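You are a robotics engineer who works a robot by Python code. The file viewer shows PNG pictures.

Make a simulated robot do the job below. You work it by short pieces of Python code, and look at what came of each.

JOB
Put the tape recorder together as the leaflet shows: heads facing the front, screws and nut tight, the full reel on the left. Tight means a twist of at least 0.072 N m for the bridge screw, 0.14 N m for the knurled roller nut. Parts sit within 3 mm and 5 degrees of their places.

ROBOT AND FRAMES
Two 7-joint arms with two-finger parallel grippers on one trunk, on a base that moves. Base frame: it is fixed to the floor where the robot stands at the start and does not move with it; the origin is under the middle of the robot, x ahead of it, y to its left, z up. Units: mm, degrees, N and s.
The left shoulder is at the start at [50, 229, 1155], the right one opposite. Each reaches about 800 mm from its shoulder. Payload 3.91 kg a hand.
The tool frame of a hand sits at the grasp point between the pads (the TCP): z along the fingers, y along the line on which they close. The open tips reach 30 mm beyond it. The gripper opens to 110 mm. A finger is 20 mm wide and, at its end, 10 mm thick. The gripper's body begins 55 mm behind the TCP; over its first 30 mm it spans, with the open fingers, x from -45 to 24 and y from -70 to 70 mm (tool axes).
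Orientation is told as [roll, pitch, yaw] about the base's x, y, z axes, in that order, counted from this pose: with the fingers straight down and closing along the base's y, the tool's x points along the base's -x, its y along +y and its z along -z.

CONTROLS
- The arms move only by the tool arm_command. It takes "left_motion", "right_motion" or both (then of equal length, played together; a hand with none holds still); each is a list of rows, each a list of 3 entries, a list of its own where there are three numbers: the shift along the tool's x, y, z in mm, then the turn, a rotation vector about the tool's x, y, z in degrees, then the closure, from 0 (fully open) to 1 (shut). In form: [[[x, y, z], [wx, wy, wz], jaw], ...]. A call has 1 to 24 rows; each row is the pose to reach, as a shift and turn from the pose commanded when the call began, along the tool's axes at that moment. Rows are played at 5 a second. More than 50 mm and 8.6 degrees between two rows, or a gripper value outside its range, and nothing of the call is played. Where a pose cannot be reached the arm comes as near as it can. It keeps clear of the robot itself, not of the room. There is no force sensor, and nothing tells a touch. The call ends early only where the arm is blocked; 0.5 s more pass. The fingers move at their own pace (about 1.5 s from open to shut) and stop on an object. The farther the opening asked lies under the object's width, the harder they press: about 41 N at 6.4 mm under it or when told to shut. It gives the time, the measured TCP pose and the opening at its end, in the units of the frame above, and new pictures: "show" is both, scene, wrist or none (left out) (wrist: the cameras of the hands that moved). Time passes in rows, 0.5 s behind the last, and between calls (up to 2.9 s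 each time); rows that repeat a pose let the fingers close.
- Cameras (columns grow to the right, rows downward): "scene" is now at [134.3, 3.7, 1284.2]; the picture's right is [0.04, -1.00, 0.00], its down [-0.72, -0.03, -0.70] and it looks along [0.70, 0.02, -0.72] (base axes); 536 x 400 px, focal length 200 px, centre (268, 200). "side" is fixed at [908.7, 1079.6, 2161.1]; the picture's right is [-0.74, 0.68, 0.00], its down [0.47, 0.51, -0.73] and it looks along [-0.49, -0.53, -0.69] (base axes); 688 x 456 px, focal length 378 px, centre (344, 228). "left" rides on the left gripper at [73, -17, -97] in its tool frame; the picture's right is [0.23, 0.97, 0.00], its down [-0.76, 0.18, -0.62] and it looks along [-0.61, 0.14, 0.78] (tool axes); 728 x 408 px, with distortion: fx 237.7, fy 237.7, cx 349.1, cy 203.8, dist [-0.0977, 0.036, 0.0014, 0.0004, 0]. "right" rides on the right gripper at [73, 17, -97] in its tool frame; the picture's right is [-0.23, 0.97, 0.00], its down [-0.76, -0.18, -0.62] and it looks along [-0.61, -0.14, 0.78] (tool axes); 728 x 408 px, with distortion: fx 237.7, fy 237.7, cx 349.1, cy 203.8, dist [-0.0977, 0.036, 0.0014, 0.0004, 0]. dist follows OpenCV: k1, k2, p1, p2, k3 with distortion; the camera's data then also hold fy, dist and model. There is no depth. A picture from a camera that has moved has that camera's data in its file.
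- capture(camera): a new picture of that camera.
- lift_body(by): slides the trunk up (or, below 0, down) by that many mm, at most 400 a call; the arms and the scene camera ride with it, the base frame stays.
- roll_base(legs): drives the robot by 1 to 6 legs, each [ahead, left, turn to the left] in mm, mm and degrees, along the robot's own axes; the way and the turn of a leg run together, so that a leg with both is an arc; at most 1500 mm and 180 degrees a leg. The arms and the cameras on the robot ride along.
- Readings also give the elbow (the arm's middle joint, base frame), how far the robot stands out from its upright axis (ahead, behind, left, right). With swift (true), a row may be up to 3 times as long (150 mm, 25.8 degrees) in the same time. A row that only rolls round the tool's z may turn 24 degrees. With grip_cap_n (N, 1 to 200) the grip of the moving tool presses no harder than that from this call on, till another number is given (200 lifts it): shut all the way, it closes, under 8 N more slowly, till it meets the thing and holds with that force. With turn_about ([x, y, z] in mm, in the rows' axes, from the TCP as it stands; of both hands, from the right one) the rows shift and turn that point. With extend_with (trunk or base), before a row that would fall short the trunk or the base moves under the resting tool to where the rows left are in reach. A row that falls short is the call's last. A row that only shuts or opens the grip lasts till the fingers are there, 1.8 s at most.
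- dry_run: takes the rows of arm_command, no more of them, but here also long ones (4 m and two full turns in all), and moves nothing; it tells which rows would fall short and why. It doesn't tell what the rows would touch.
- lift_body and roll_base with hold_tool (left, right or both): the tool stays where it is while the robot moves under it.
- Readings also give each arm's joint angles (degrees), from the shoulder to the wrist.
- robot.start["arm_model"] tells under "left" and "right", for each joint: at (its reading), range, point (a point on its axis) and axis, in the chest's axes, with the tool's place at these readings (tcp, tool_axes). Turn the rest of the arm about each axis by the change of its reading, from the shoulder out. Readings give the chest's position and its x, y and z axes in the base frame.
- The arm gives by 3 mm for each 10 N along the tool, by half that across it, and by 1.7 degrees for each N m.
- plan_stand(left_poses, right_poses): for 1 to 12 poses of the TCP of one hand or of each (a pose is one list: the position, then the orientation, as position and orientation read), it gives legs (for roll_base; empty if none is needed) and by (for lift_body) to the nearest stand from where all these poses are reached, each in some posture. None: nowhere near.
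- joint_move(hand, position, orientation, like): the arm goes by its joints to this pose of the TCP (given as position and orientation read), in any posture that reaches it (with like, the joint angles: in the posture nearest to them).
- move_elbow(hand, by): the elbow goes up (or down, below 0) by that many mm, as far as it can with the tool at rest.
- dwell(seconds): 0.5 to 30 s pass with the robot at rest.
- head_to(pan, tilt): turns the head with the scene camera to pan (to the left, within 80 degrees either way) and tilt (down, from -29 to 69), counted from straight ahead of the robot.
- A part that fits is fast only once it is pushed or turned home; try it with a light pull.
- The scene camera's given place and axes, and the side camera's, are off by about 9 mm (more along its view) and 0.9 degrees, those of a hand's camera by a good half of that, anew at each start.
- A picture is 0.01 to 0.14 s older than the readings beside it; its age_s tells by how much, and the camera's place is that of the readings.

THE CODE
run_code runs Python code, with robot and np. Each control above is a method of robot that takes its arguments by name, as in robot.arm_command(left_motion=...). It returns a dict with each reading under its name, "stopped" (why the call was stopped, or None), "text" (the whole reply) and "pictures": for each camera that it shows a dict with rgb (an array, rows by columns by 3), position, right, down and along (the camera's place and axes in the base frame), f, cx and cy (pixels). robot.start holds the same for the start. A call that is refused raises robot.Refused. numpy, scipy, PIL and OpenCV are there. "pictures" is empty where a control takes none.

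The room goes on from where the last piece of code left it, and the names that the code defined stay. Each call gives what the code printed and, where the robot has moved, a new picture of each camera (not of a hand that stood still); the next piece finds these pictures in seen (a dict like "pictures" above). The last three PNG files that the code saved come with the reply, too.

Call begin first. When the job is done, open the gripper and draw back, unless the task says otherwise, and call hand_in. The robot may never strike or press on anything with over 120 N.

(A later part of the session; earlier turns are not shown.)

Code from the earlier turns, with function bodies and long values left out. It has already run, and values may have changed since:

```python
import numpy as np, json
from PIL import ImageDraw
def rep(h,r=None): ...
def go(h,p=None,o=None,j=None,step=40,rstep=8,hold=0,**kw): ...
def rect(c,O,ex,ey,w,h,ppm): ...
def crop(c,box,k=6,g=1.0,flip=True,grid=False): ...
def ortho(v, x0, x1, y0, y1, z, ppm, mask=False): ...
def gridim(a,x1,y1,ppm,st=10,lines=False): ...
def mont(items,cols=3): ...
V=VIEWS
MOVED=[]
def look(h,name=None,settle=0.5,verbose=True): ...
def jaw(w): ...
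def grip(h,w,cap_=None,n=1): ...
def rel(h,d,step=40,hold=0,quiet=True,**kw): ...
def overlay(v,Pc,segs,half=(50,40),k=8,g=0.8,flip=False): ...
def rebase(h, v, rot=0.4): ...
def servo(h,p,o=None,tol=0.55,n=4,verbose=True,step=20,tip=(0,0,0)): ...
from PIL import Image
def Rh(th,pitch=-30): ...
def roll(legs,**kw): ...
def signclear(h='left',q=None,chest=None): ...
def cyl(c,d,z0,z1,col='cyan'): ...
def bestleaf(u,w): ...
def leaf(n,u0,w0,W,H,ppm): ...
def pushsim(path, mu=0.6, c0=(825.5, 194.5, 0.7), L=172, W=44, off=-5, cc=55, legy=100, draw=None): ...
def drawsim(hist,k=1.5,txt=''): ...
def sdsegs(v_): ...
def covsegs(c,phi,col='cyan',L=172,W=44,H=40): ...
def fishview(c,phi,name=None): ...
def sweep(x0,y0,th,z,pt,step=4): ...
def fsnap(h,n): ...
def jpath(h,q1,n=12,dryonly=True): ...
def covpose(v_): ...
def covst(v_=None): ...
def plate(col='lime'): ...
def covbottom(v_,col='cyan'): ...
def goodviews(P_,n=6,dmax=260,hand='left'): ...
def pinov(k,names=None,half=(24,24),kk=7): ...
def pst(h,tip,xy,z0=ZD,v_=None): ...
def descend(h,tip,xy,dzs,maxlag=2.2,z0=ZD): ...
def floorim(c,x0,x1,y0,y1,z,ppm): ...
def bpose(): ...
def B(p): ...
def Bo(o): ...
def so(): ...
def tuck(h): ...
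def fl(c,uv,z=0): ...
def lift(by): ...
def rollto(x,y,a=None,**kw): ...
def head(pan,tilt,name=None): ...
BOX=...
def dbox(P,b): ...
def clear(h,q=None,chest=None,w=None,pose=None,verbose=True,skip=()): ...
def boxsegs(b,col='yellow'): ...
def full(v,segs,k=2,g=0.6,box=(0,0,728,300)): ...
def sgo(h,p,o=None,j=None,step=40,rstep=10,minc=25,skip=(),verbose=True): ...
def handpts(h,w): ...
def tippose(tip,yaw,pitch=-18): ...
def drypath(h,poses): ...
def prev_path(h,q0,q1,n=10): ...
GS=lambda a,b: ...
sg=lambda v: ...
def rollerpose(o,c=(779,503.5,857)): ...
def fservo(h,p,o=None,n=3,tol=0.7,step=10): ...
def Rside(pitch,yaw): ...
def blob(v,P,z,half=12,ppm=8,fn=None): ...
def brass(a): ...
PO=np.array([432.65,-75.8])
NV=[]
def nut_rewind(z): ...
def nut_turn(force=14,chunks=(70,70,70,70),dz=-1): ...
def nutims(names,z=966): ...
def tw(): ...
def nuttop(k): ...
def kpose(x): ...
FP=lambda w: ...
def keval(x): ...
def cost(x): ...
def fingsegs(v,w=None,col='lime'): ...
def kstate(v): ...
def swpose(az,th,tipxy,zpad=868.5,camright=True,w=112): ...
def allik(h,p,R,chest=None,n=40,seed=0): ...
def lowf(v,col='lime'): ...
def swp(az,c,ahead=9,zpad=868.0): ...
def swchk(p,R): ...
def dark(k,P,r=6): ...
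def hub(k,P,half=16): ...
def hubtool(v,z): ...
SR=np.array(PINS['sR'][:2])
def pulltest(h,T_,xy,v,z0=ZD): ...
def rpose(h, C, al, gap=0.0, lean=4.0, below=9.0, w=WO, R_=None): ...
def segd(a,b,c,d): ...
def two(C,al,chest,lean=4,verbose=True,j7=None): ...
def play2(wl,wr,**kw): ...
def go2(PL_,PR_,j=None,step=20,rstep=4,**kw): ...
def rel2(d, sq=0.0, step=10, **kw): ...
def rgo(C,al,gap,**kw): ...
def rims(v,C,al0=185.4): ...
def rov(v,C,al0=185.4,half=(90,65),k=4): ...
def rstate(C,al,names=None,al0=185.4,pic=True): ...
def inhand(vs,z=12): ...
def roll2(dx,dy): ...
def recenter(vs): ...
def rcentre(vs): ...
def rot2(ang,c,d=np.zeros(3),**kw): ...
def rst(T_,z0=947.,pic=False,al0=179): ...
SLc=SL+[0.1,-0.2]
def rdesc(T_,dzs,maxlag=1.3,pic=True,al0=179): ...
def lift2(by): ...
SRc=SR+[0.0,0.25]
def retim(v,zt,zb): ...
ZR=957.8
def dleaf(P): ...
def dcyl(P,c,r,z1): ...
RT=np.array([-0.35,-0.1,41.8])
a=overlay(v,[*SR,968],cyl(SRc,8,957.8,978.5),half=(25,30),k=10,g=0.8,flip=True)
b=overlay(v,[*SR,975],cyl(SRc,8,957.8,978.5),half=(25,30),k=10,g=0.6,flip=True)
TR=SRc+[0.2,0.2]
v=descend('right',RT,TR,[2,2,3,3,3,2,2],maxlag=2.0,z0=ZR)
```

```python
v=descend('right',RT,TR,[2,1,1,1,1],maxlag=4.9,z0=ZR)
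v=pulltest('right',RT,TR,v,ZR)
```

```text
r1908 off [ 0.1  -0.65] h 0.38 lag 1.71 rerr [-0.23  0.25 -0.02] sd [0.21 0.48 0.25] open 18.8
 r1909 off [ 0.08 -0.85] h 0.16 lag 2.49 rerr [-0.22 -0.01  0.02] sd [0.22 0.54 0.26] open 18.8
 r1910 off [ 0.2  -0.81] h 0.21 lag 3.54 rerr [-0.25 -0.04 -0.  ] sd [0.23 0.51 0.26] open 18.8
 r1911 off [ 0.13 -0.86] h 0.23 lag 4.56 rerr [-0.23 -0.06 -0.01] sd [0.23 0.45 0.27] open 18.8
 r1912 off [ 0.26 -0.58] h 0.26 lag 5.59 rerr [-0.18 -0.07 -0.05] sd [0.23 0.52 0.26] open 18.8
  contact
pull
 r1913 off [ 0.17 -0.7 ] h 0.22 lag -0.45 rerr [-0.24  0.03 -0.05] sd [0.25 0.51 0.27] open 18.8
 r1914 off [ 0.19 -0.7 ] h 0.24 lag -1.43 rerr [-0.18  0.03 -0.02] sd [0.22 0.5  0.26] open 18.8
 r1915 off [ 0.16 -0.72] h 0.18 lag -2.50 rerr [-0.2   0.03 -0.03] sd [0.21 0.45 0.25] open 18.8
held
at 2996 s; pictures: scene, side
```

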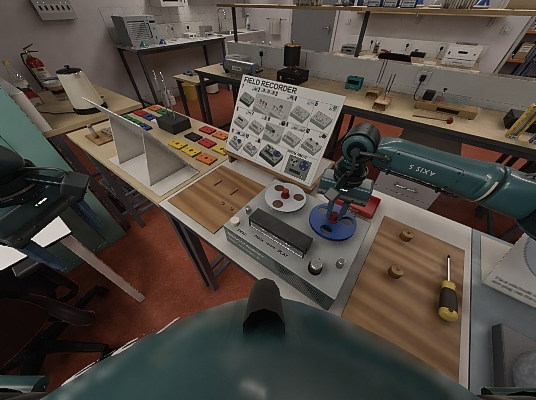

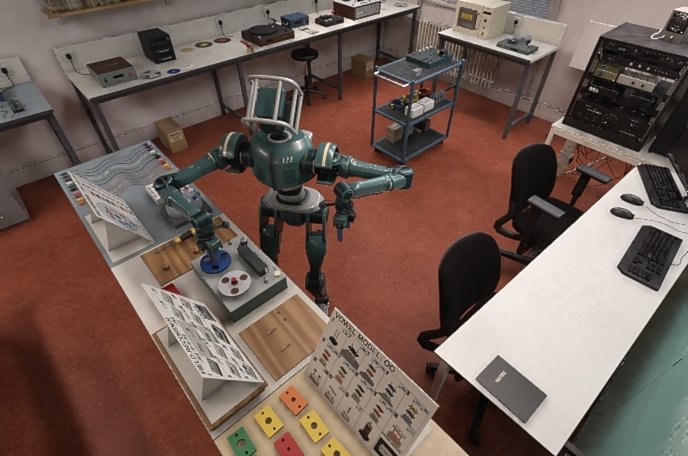

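```python
rel('right',[0,0,-2],step=2,quiet=True); grip('right',36,25,3)
rel('right',[0,0,60],step=14,quiet=True); BOX['spR']=([567,-69,933],[596,-40,982]); MOVED.append(([562,-74,950],[601,-35,990]))
go('right',[600,22,1130],[0,0,10],j=0.0,quiet=True); v=look('right','fin0'); clear('right')
a=gridim(ortho(v,385,680,-160,210,957.8,3.4),680,210,3.4,20); d=ImageDraw.Draw(a)
for c in (SLc,SRc):
    for k in range(3):
        an=np.radians(179+120*k); w=c+41*np.array([np.cos(an),np.sin(an)]); X,Y=(210-w[1])*3.4,(680-w[0])*3.4; d.ellipse([X-54,Y-54,X+54,Y+54],outline='yellow')
a.save('a.png')
sgo('right',[520,22,1035],[0,-40,10],minc=15); v=look('right','fin1')
crop(V['fin1'],(60,0,668,270),2,0.8).save('b.png')
```

```text
fin0: 196 feats (147 ok), 0 labels []; tcp [ 600.63   24.8  1130.79] o [-0.11 -0.09  9.93] d=[-0.59  0.78 -0.02 -0.03  0.04 -0.05] sd=[0.24 0.18 0.18] vs cmd [0.63 2.8  0.79]
  clear [(119, 'fing', 'spL'), (119, 'fing', 'spR'), (143, 'fing', 'wreelD'), (143, 'fing', 'breelD'), (154, 'fing', 'platSL'), (154, 'fing', 'platSR')] elbow [ 580. -267. 1255.]
right t=3003.7 p=[ 518.1   20.5 1035.4] o=[  0.3 -40.   10. ] open=109.9 err=[-1.9 -1.5  0.4] rerr=[0.23 0.04 0.19] stop=None
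   [  90.6   22.2  -99.5  117.3 -128.5  101.9  -60.7]  clear [(35, 'fing', 'spR'), (46, 'fing', 'cover'), (47, 'fing', 'breelD'), (47, 'fing', 'wreelD'), (51, 'fing', 'spL'), (60, 'fing', 'platSR')] elbow [ 574. -238. 1226.]
fin1: 175 feats (127 ok), 0 labels []; tcp [ 518.78   22.11 1034.73] o [  0.26 -40.02   9.97] d=[ 0.03  1.16 -0.63 -0.06 -0.01 -0.05] sd=[0.34 0.21 0.28] vs cmd [-1.22  0.11 -0.27]
at 3004 s; pictures: scene, right, side, a.png, b.png
```

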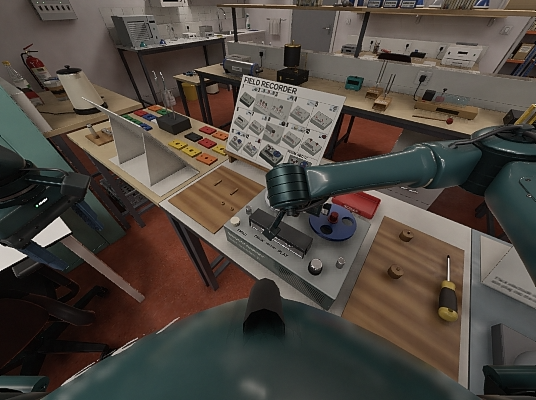

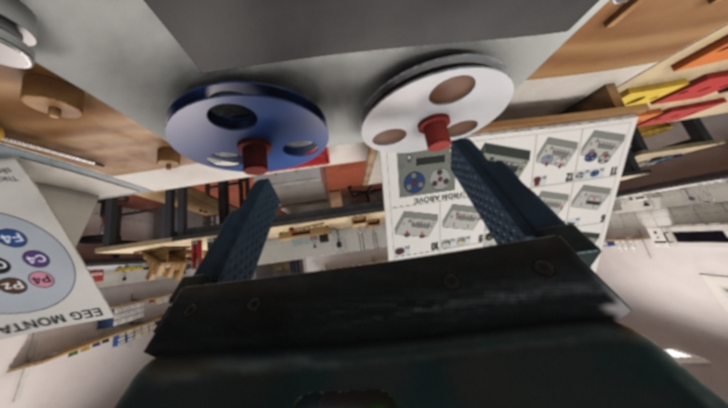

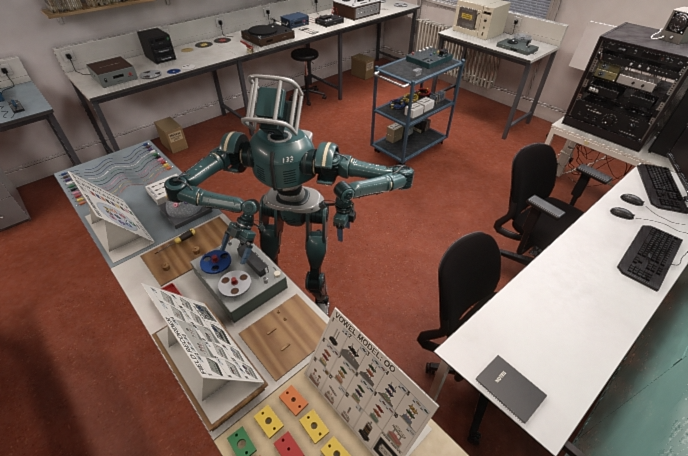

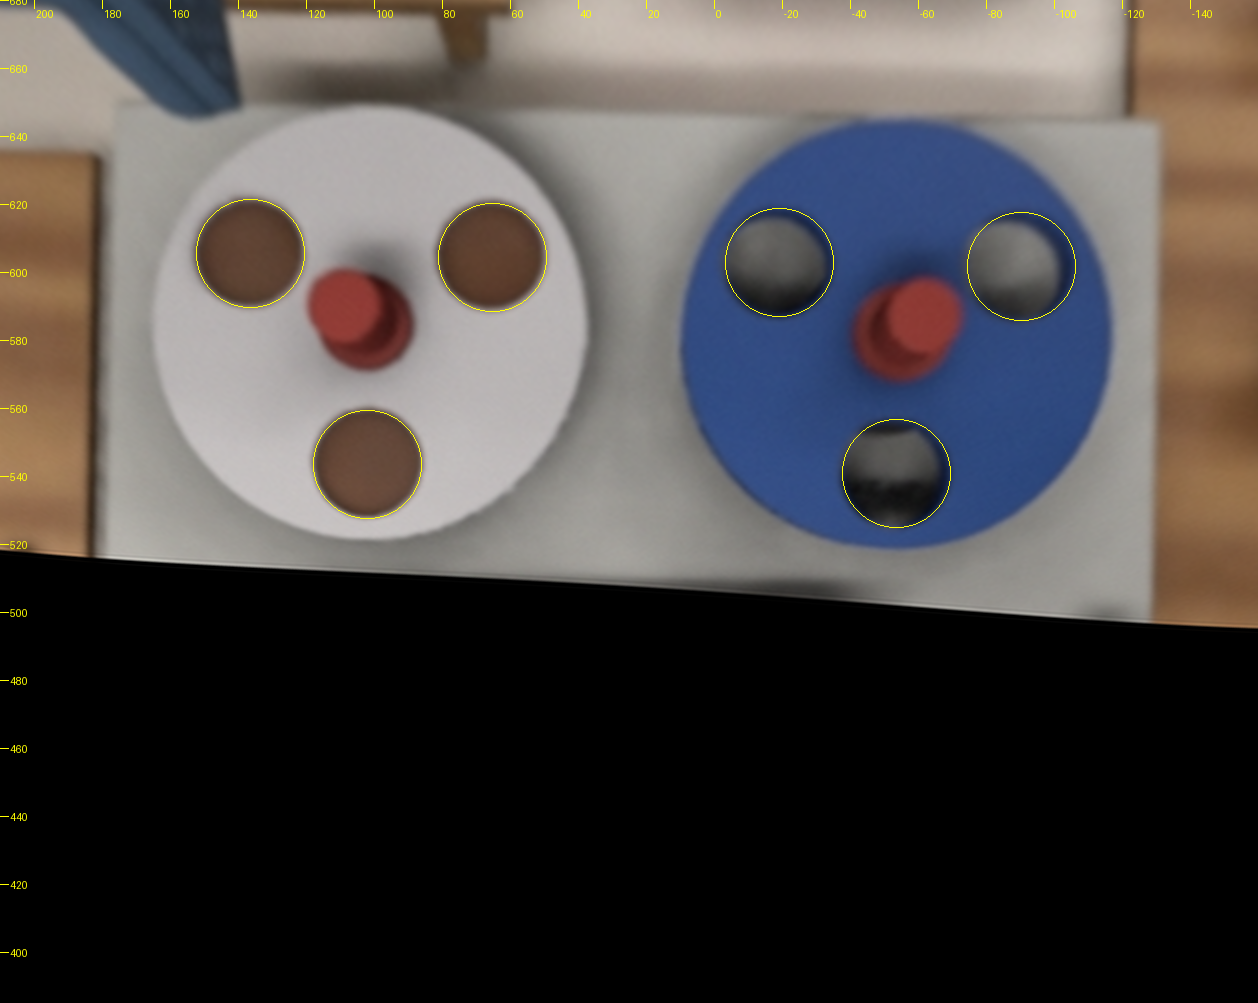

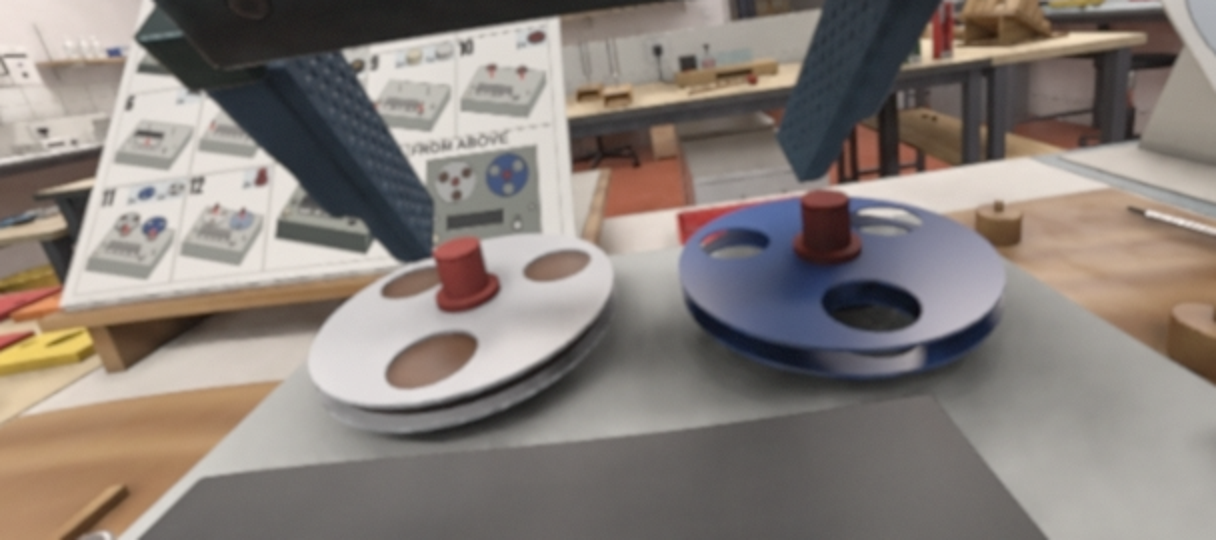

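```python
go('right',[500,22,1075],[0,-10,10],quiet=True); go('right',[480,22,1100],[0,0,10],quiet=True); v=look('right','fin2'); clear('right')
gridim(ortho(v,385,560,-160,210,950,3.6),560,210,3.6,20).save('a.png')
sgo('right',[*PO,1050],[0,0,0],j=jaw(36),minc=15)
v=servo('right',[*PO,990],[0,0,0],tol=0.5,n=4,step=10); NV.append(v['name'])
grip('right',0,15,4); T0=np.array([0,0,v['T'][0][2]-953]); v=pst('right',T0,PO,953); h0=v['h']
for i in range(3):
    rel('right',[0,0,1],step=2,quiet=True); v=pst('right',T0,PO,953)
    if v['lag']<-1.7 or v['h']>h0+0.8: break
rel('right',[0,0,round(v['lag'])],step=2,quiet=True); grip('right',38,25,3); v=look('right','fin3',verbose=False)
overlay(v,[*PO,958],cyl(PO,24.6,953,965.3)+cyl(PO,30,939,953,'yellow'),half=(40,40),k=8,g=0.8,flip=True).save('b.png')
rel('right',[0,0,70],step=14,quiet=True)
```

```text
fin2: 112 feats (85 ok), 8 labels [0.1 0.2 0.  0.1 0.1 0.1 0.1 0.1]; tcp [ 480.01   22.41 1099.44] o [ 0.03 -0.07 10.15] d=[ 0.01 -0.14 -0.88 -0.02 -0.   -0.05] sd=[0.13 0.09 0.2 ] vs cmd [ 0.01  0.41 -0.56]
  clear [(98, 'fing', 'cover'), (108, 'fing', 'roller'), (111, 'fing', 'spR'), (113, 'fing', 'breelD'), (119, 'fing', 'wreelD'), (127, 'fing', 'spL')] elbow [ 579. -255. 1233.]
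right t=3010.1 p=[ 432.8  -74.6 1048.4] o=[ 0.2 -0.1  0.1] open=36.3 err=[ 0.15  1.2  -1.6 ] rerr=[ 0.2 -0.1  0.1] stop=None
   [ 85.9  39.5 -82.7 129.5 -89.5  95.5 -54.9]  clear [(47, 'fing', 'cover'), (52, 'fing', 'roller'), (66, 'fing', 'guideR'), (85, 'fing', 'deck'), (96, 'fing', 'breelD'), (130, 'fing', 'spR')] elbow [ 588. -332. 1210.]
 r1916 err [ 0.74 -0.34 -0.33] rerr [ 0.06 -0.    0.08] sd [0.09 0.12 0.16] open 36.3
 r1917 err [-0.91  0.26 -0.29] rerr [0.05 0.04 0.06] sd [0.09 0.12 0.16] open 36.3
 r1918 err [-0.16  0.77 -0.27] rerr [ 0.09 -0.03  0.06] sd [0.09 0.12 0.17] open 36.3
 r1919 err [ 0.39 -0.01 -0.28] rerr [ 0.08 -0.03  0.07] sd [0.09 0.12 0.16] open 36.3
 r1920 off [0.45 0.17] h 0.03 lag 0.03 rerr [ 0.07 -0.01  0.06] sd [0.09 0.12 0.16] open 24.2
 r1921 off [0.45 0.16] h -0.00 lag -1.00 rerr [0.08 0.01 0.07] sd [0.09 0.12 0.17] open 24.2
 r1922 off [0.46 0.16] h 0.07 lag -1.93 rerr [0.04 0.06 0.07] sd [0.09 0.12 0.16] open 24.2
at 3024 s; pictures: scene, right, side, a.png, b.png
```

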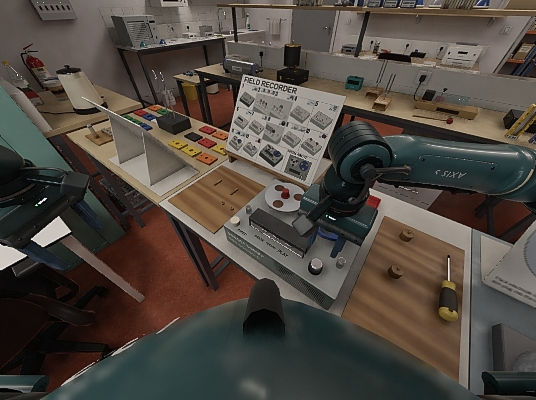

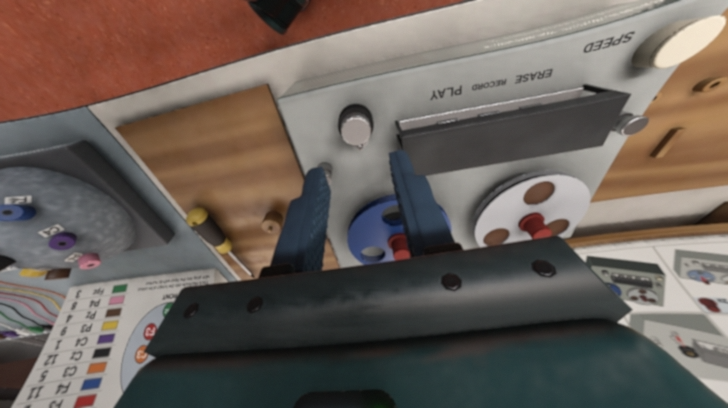

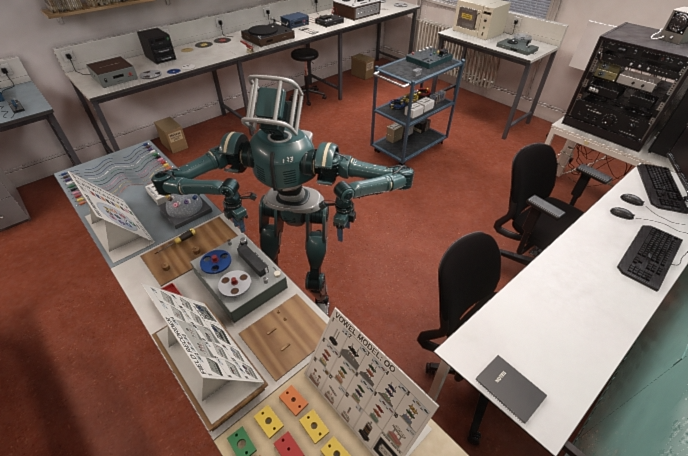

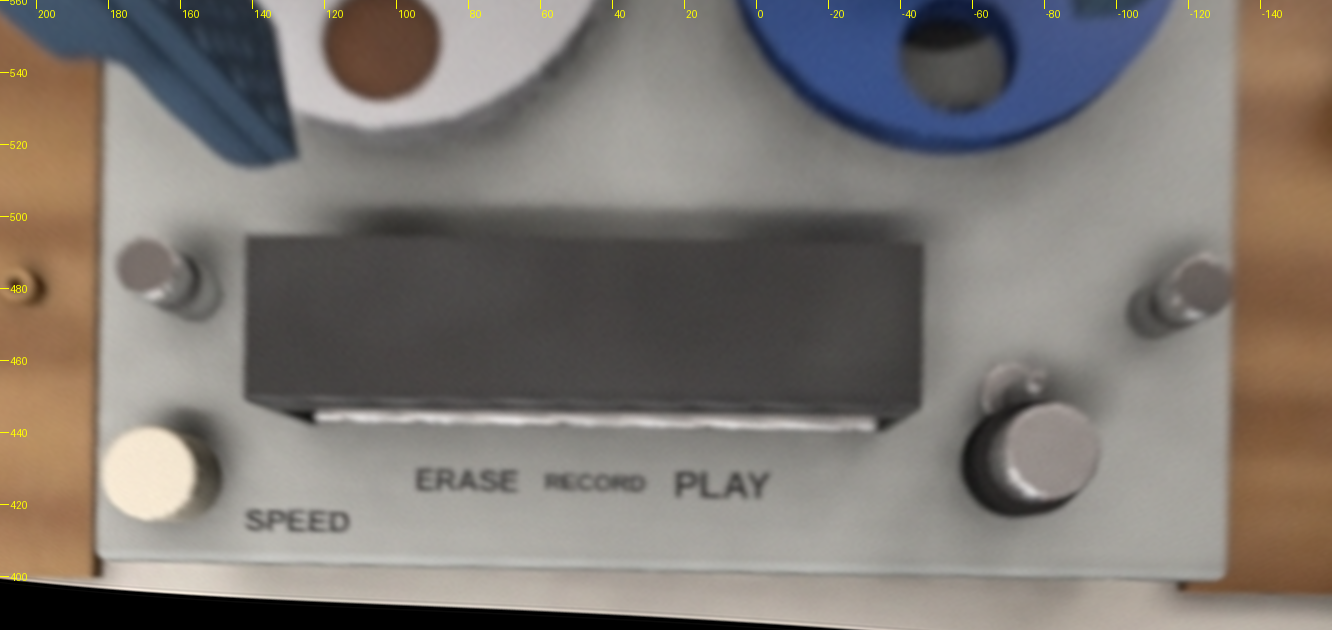

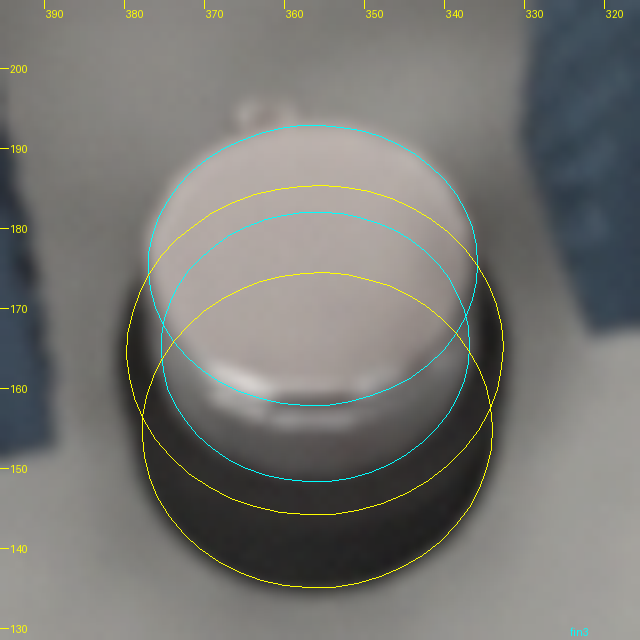

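```python
go('right',[430,-150,1110],[0,0,10],j=0.0,quiet=True)
rollto(-40,0,0)
rep('right'); clear('right')
sgo('right',[400,-20,1060],[0,0,0],minc=20)
sgo('right',[415,30,1010],[0,-35,0],minc=15); v=look('right','fin4')
a=rect(v,[440,150,985],[0,-1,0],[0,0,-1],260,65,5); Image.fromarray((255*(a/255.)**0.7).astype(np.uint8)).save('a.png')
sgo('right',[380,-60,1080],[0,0,0],minc=15,verbose=False)
go('right',[270,-330,1100],[0,0,-30],quiet=True); grip('left',110,None,2)
s0=robot.start['pictures']['side']['rgb']; s1=robot.capture(camera='side')['pictures']['side']['rgb']
Image.fromarray(np.hstack([s0[130:456,40:440],s1[130:456,40:440]])).resize((1600,652),Image.LANCZOS).save('b.png')
rep('left'); rep('right')
```

```text
None []
stands out [359.0, 295.0, 601.0, 529.0] base [-37.7, -0.2, 0.1] chest [-39.9, -2.3, 1224.7]
right t=3029.3 p=[ 237.8 -172.6 1111.6] o=[ -0.1   0.  -24.8] open=109.9 err=[0. 0. 0.] rerr=[0. 0. 0.] stop=None
  clear [(186, 'fing', 'roller'), (195, 'fing', 'deck'), (217, 'fing', 'cover'), (231, 'fing', 'guideR'), (231, 'body', 'roller'), (251, 'body', 'deck')] elbow [ 215. -465. 1236.]
right t=3033.1 p=[ 398.6  -21.1 1060.1] o=[-0.1  0.2 -0.2] open=109.9 err=[-1.4 -1.1  0.1] rerr=[-0.1  0.2 -0.2] stop=None
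   [  86.6   17.8  -81.3   94.7  -92.4   98.  -103.2]  clear [(64, 'fing', 'roller'), (66, 'fing', 'cover'), (96, 'fing', 'deck'), (96, 'fing', 'guideR'), (129, 'fing', 'breelD'), (132, 'fing', 'wreelD')] elbow [ 312. -306. 1210.]
right t=3036.5 p=[ 414.5   29.8 1008.7] o=[ -0.2 -34.8  -0.3] open=109.9 err=[-0.5 -0.2 -1.3] rerr=[-0.16  0.2  -0.41] stop=None
   [  85.4   10.8  -96.4  106.1 -130.9   89.1  -81.6]  clear [(18, 'fing', 'cover'), (29, 'fing', 'roller'), (45, 'fing', 'deck'), (69, 'fing', 'knob'), (79, 'fing', 'guideL'), (83, 'fing', 'breelD')] elbow [ 318. -269. 1198.]
fin4: 109 feats (70 ok), 5 labels [0.1 0.1 0.1 0.1 0.2]; tcp [ 414.66   29.63 1009.09] o [ -0.09 -34.72  -0.27] d=[ 0.16  0.35 -0.05  0.05 -0.04  0.08] sd=[0.13 0.1  0.15] vs cmd [-0.34 -0.37 -0.91]
left t=3044.5 p=[ 258.2  334.3 1097.7] o=[ 0.  -0.4 80.3] open=110.3 err=[ 0.2 -0.2  0. ] rerr=[0. 0. 0.] stop=None
right t=3044.5 p=[ 270.  -331.  1100.2] o=[  0.3   0.  -30.1] open=109.9 err=[ 0.  -1.   0.2] rerr=[ 0.26 -0.15 -0.1 ] stop=None
at 3045 s; pictures: scene, right, left, side, a.png, b.png
```

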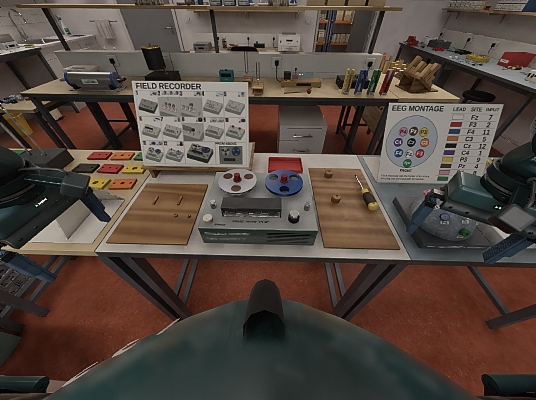

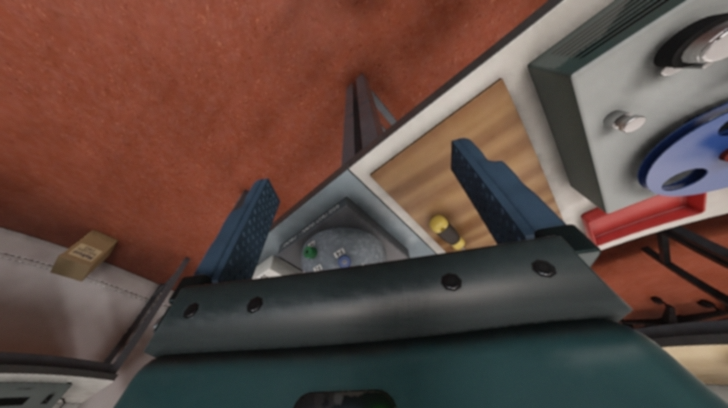

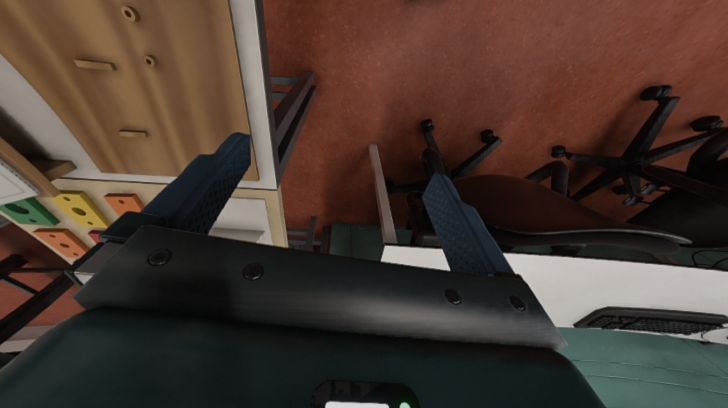

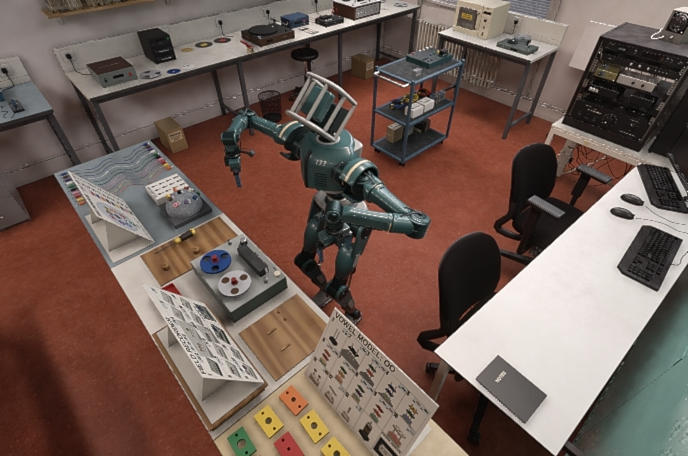

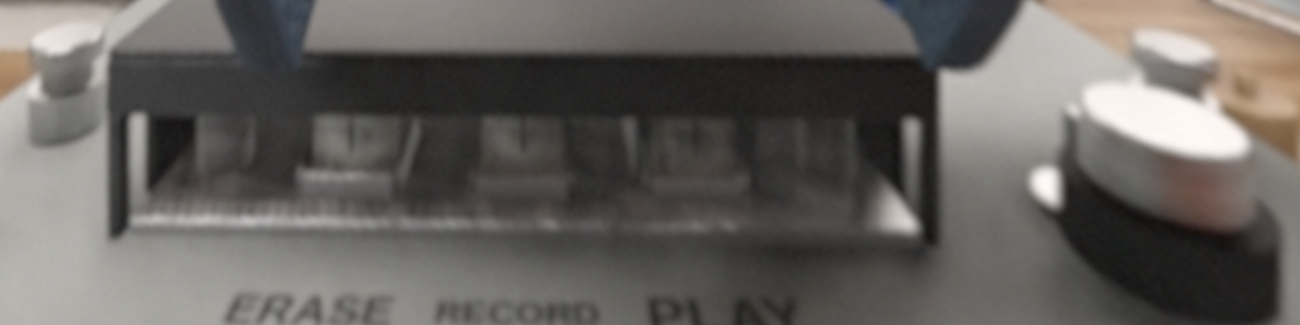

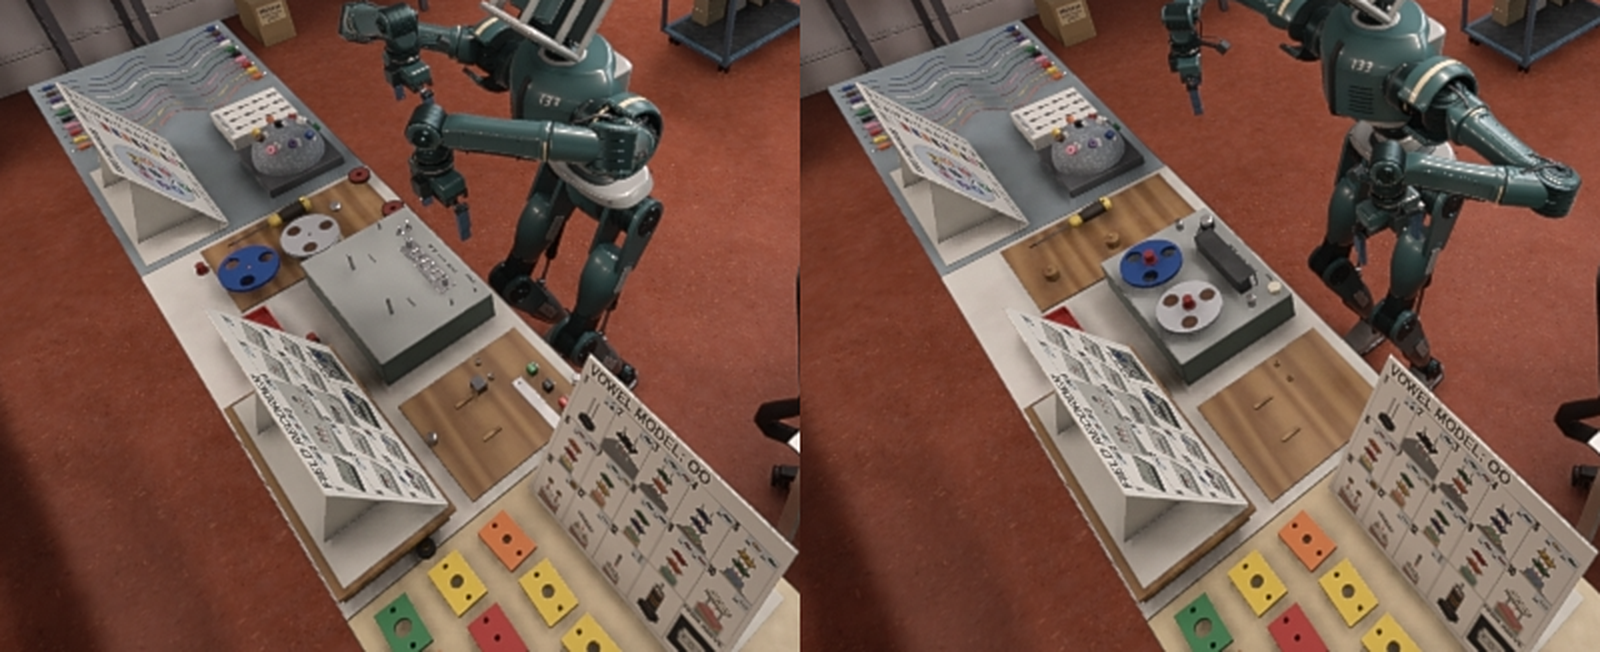

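Request:
hand_in()

```text
Handed in.
```

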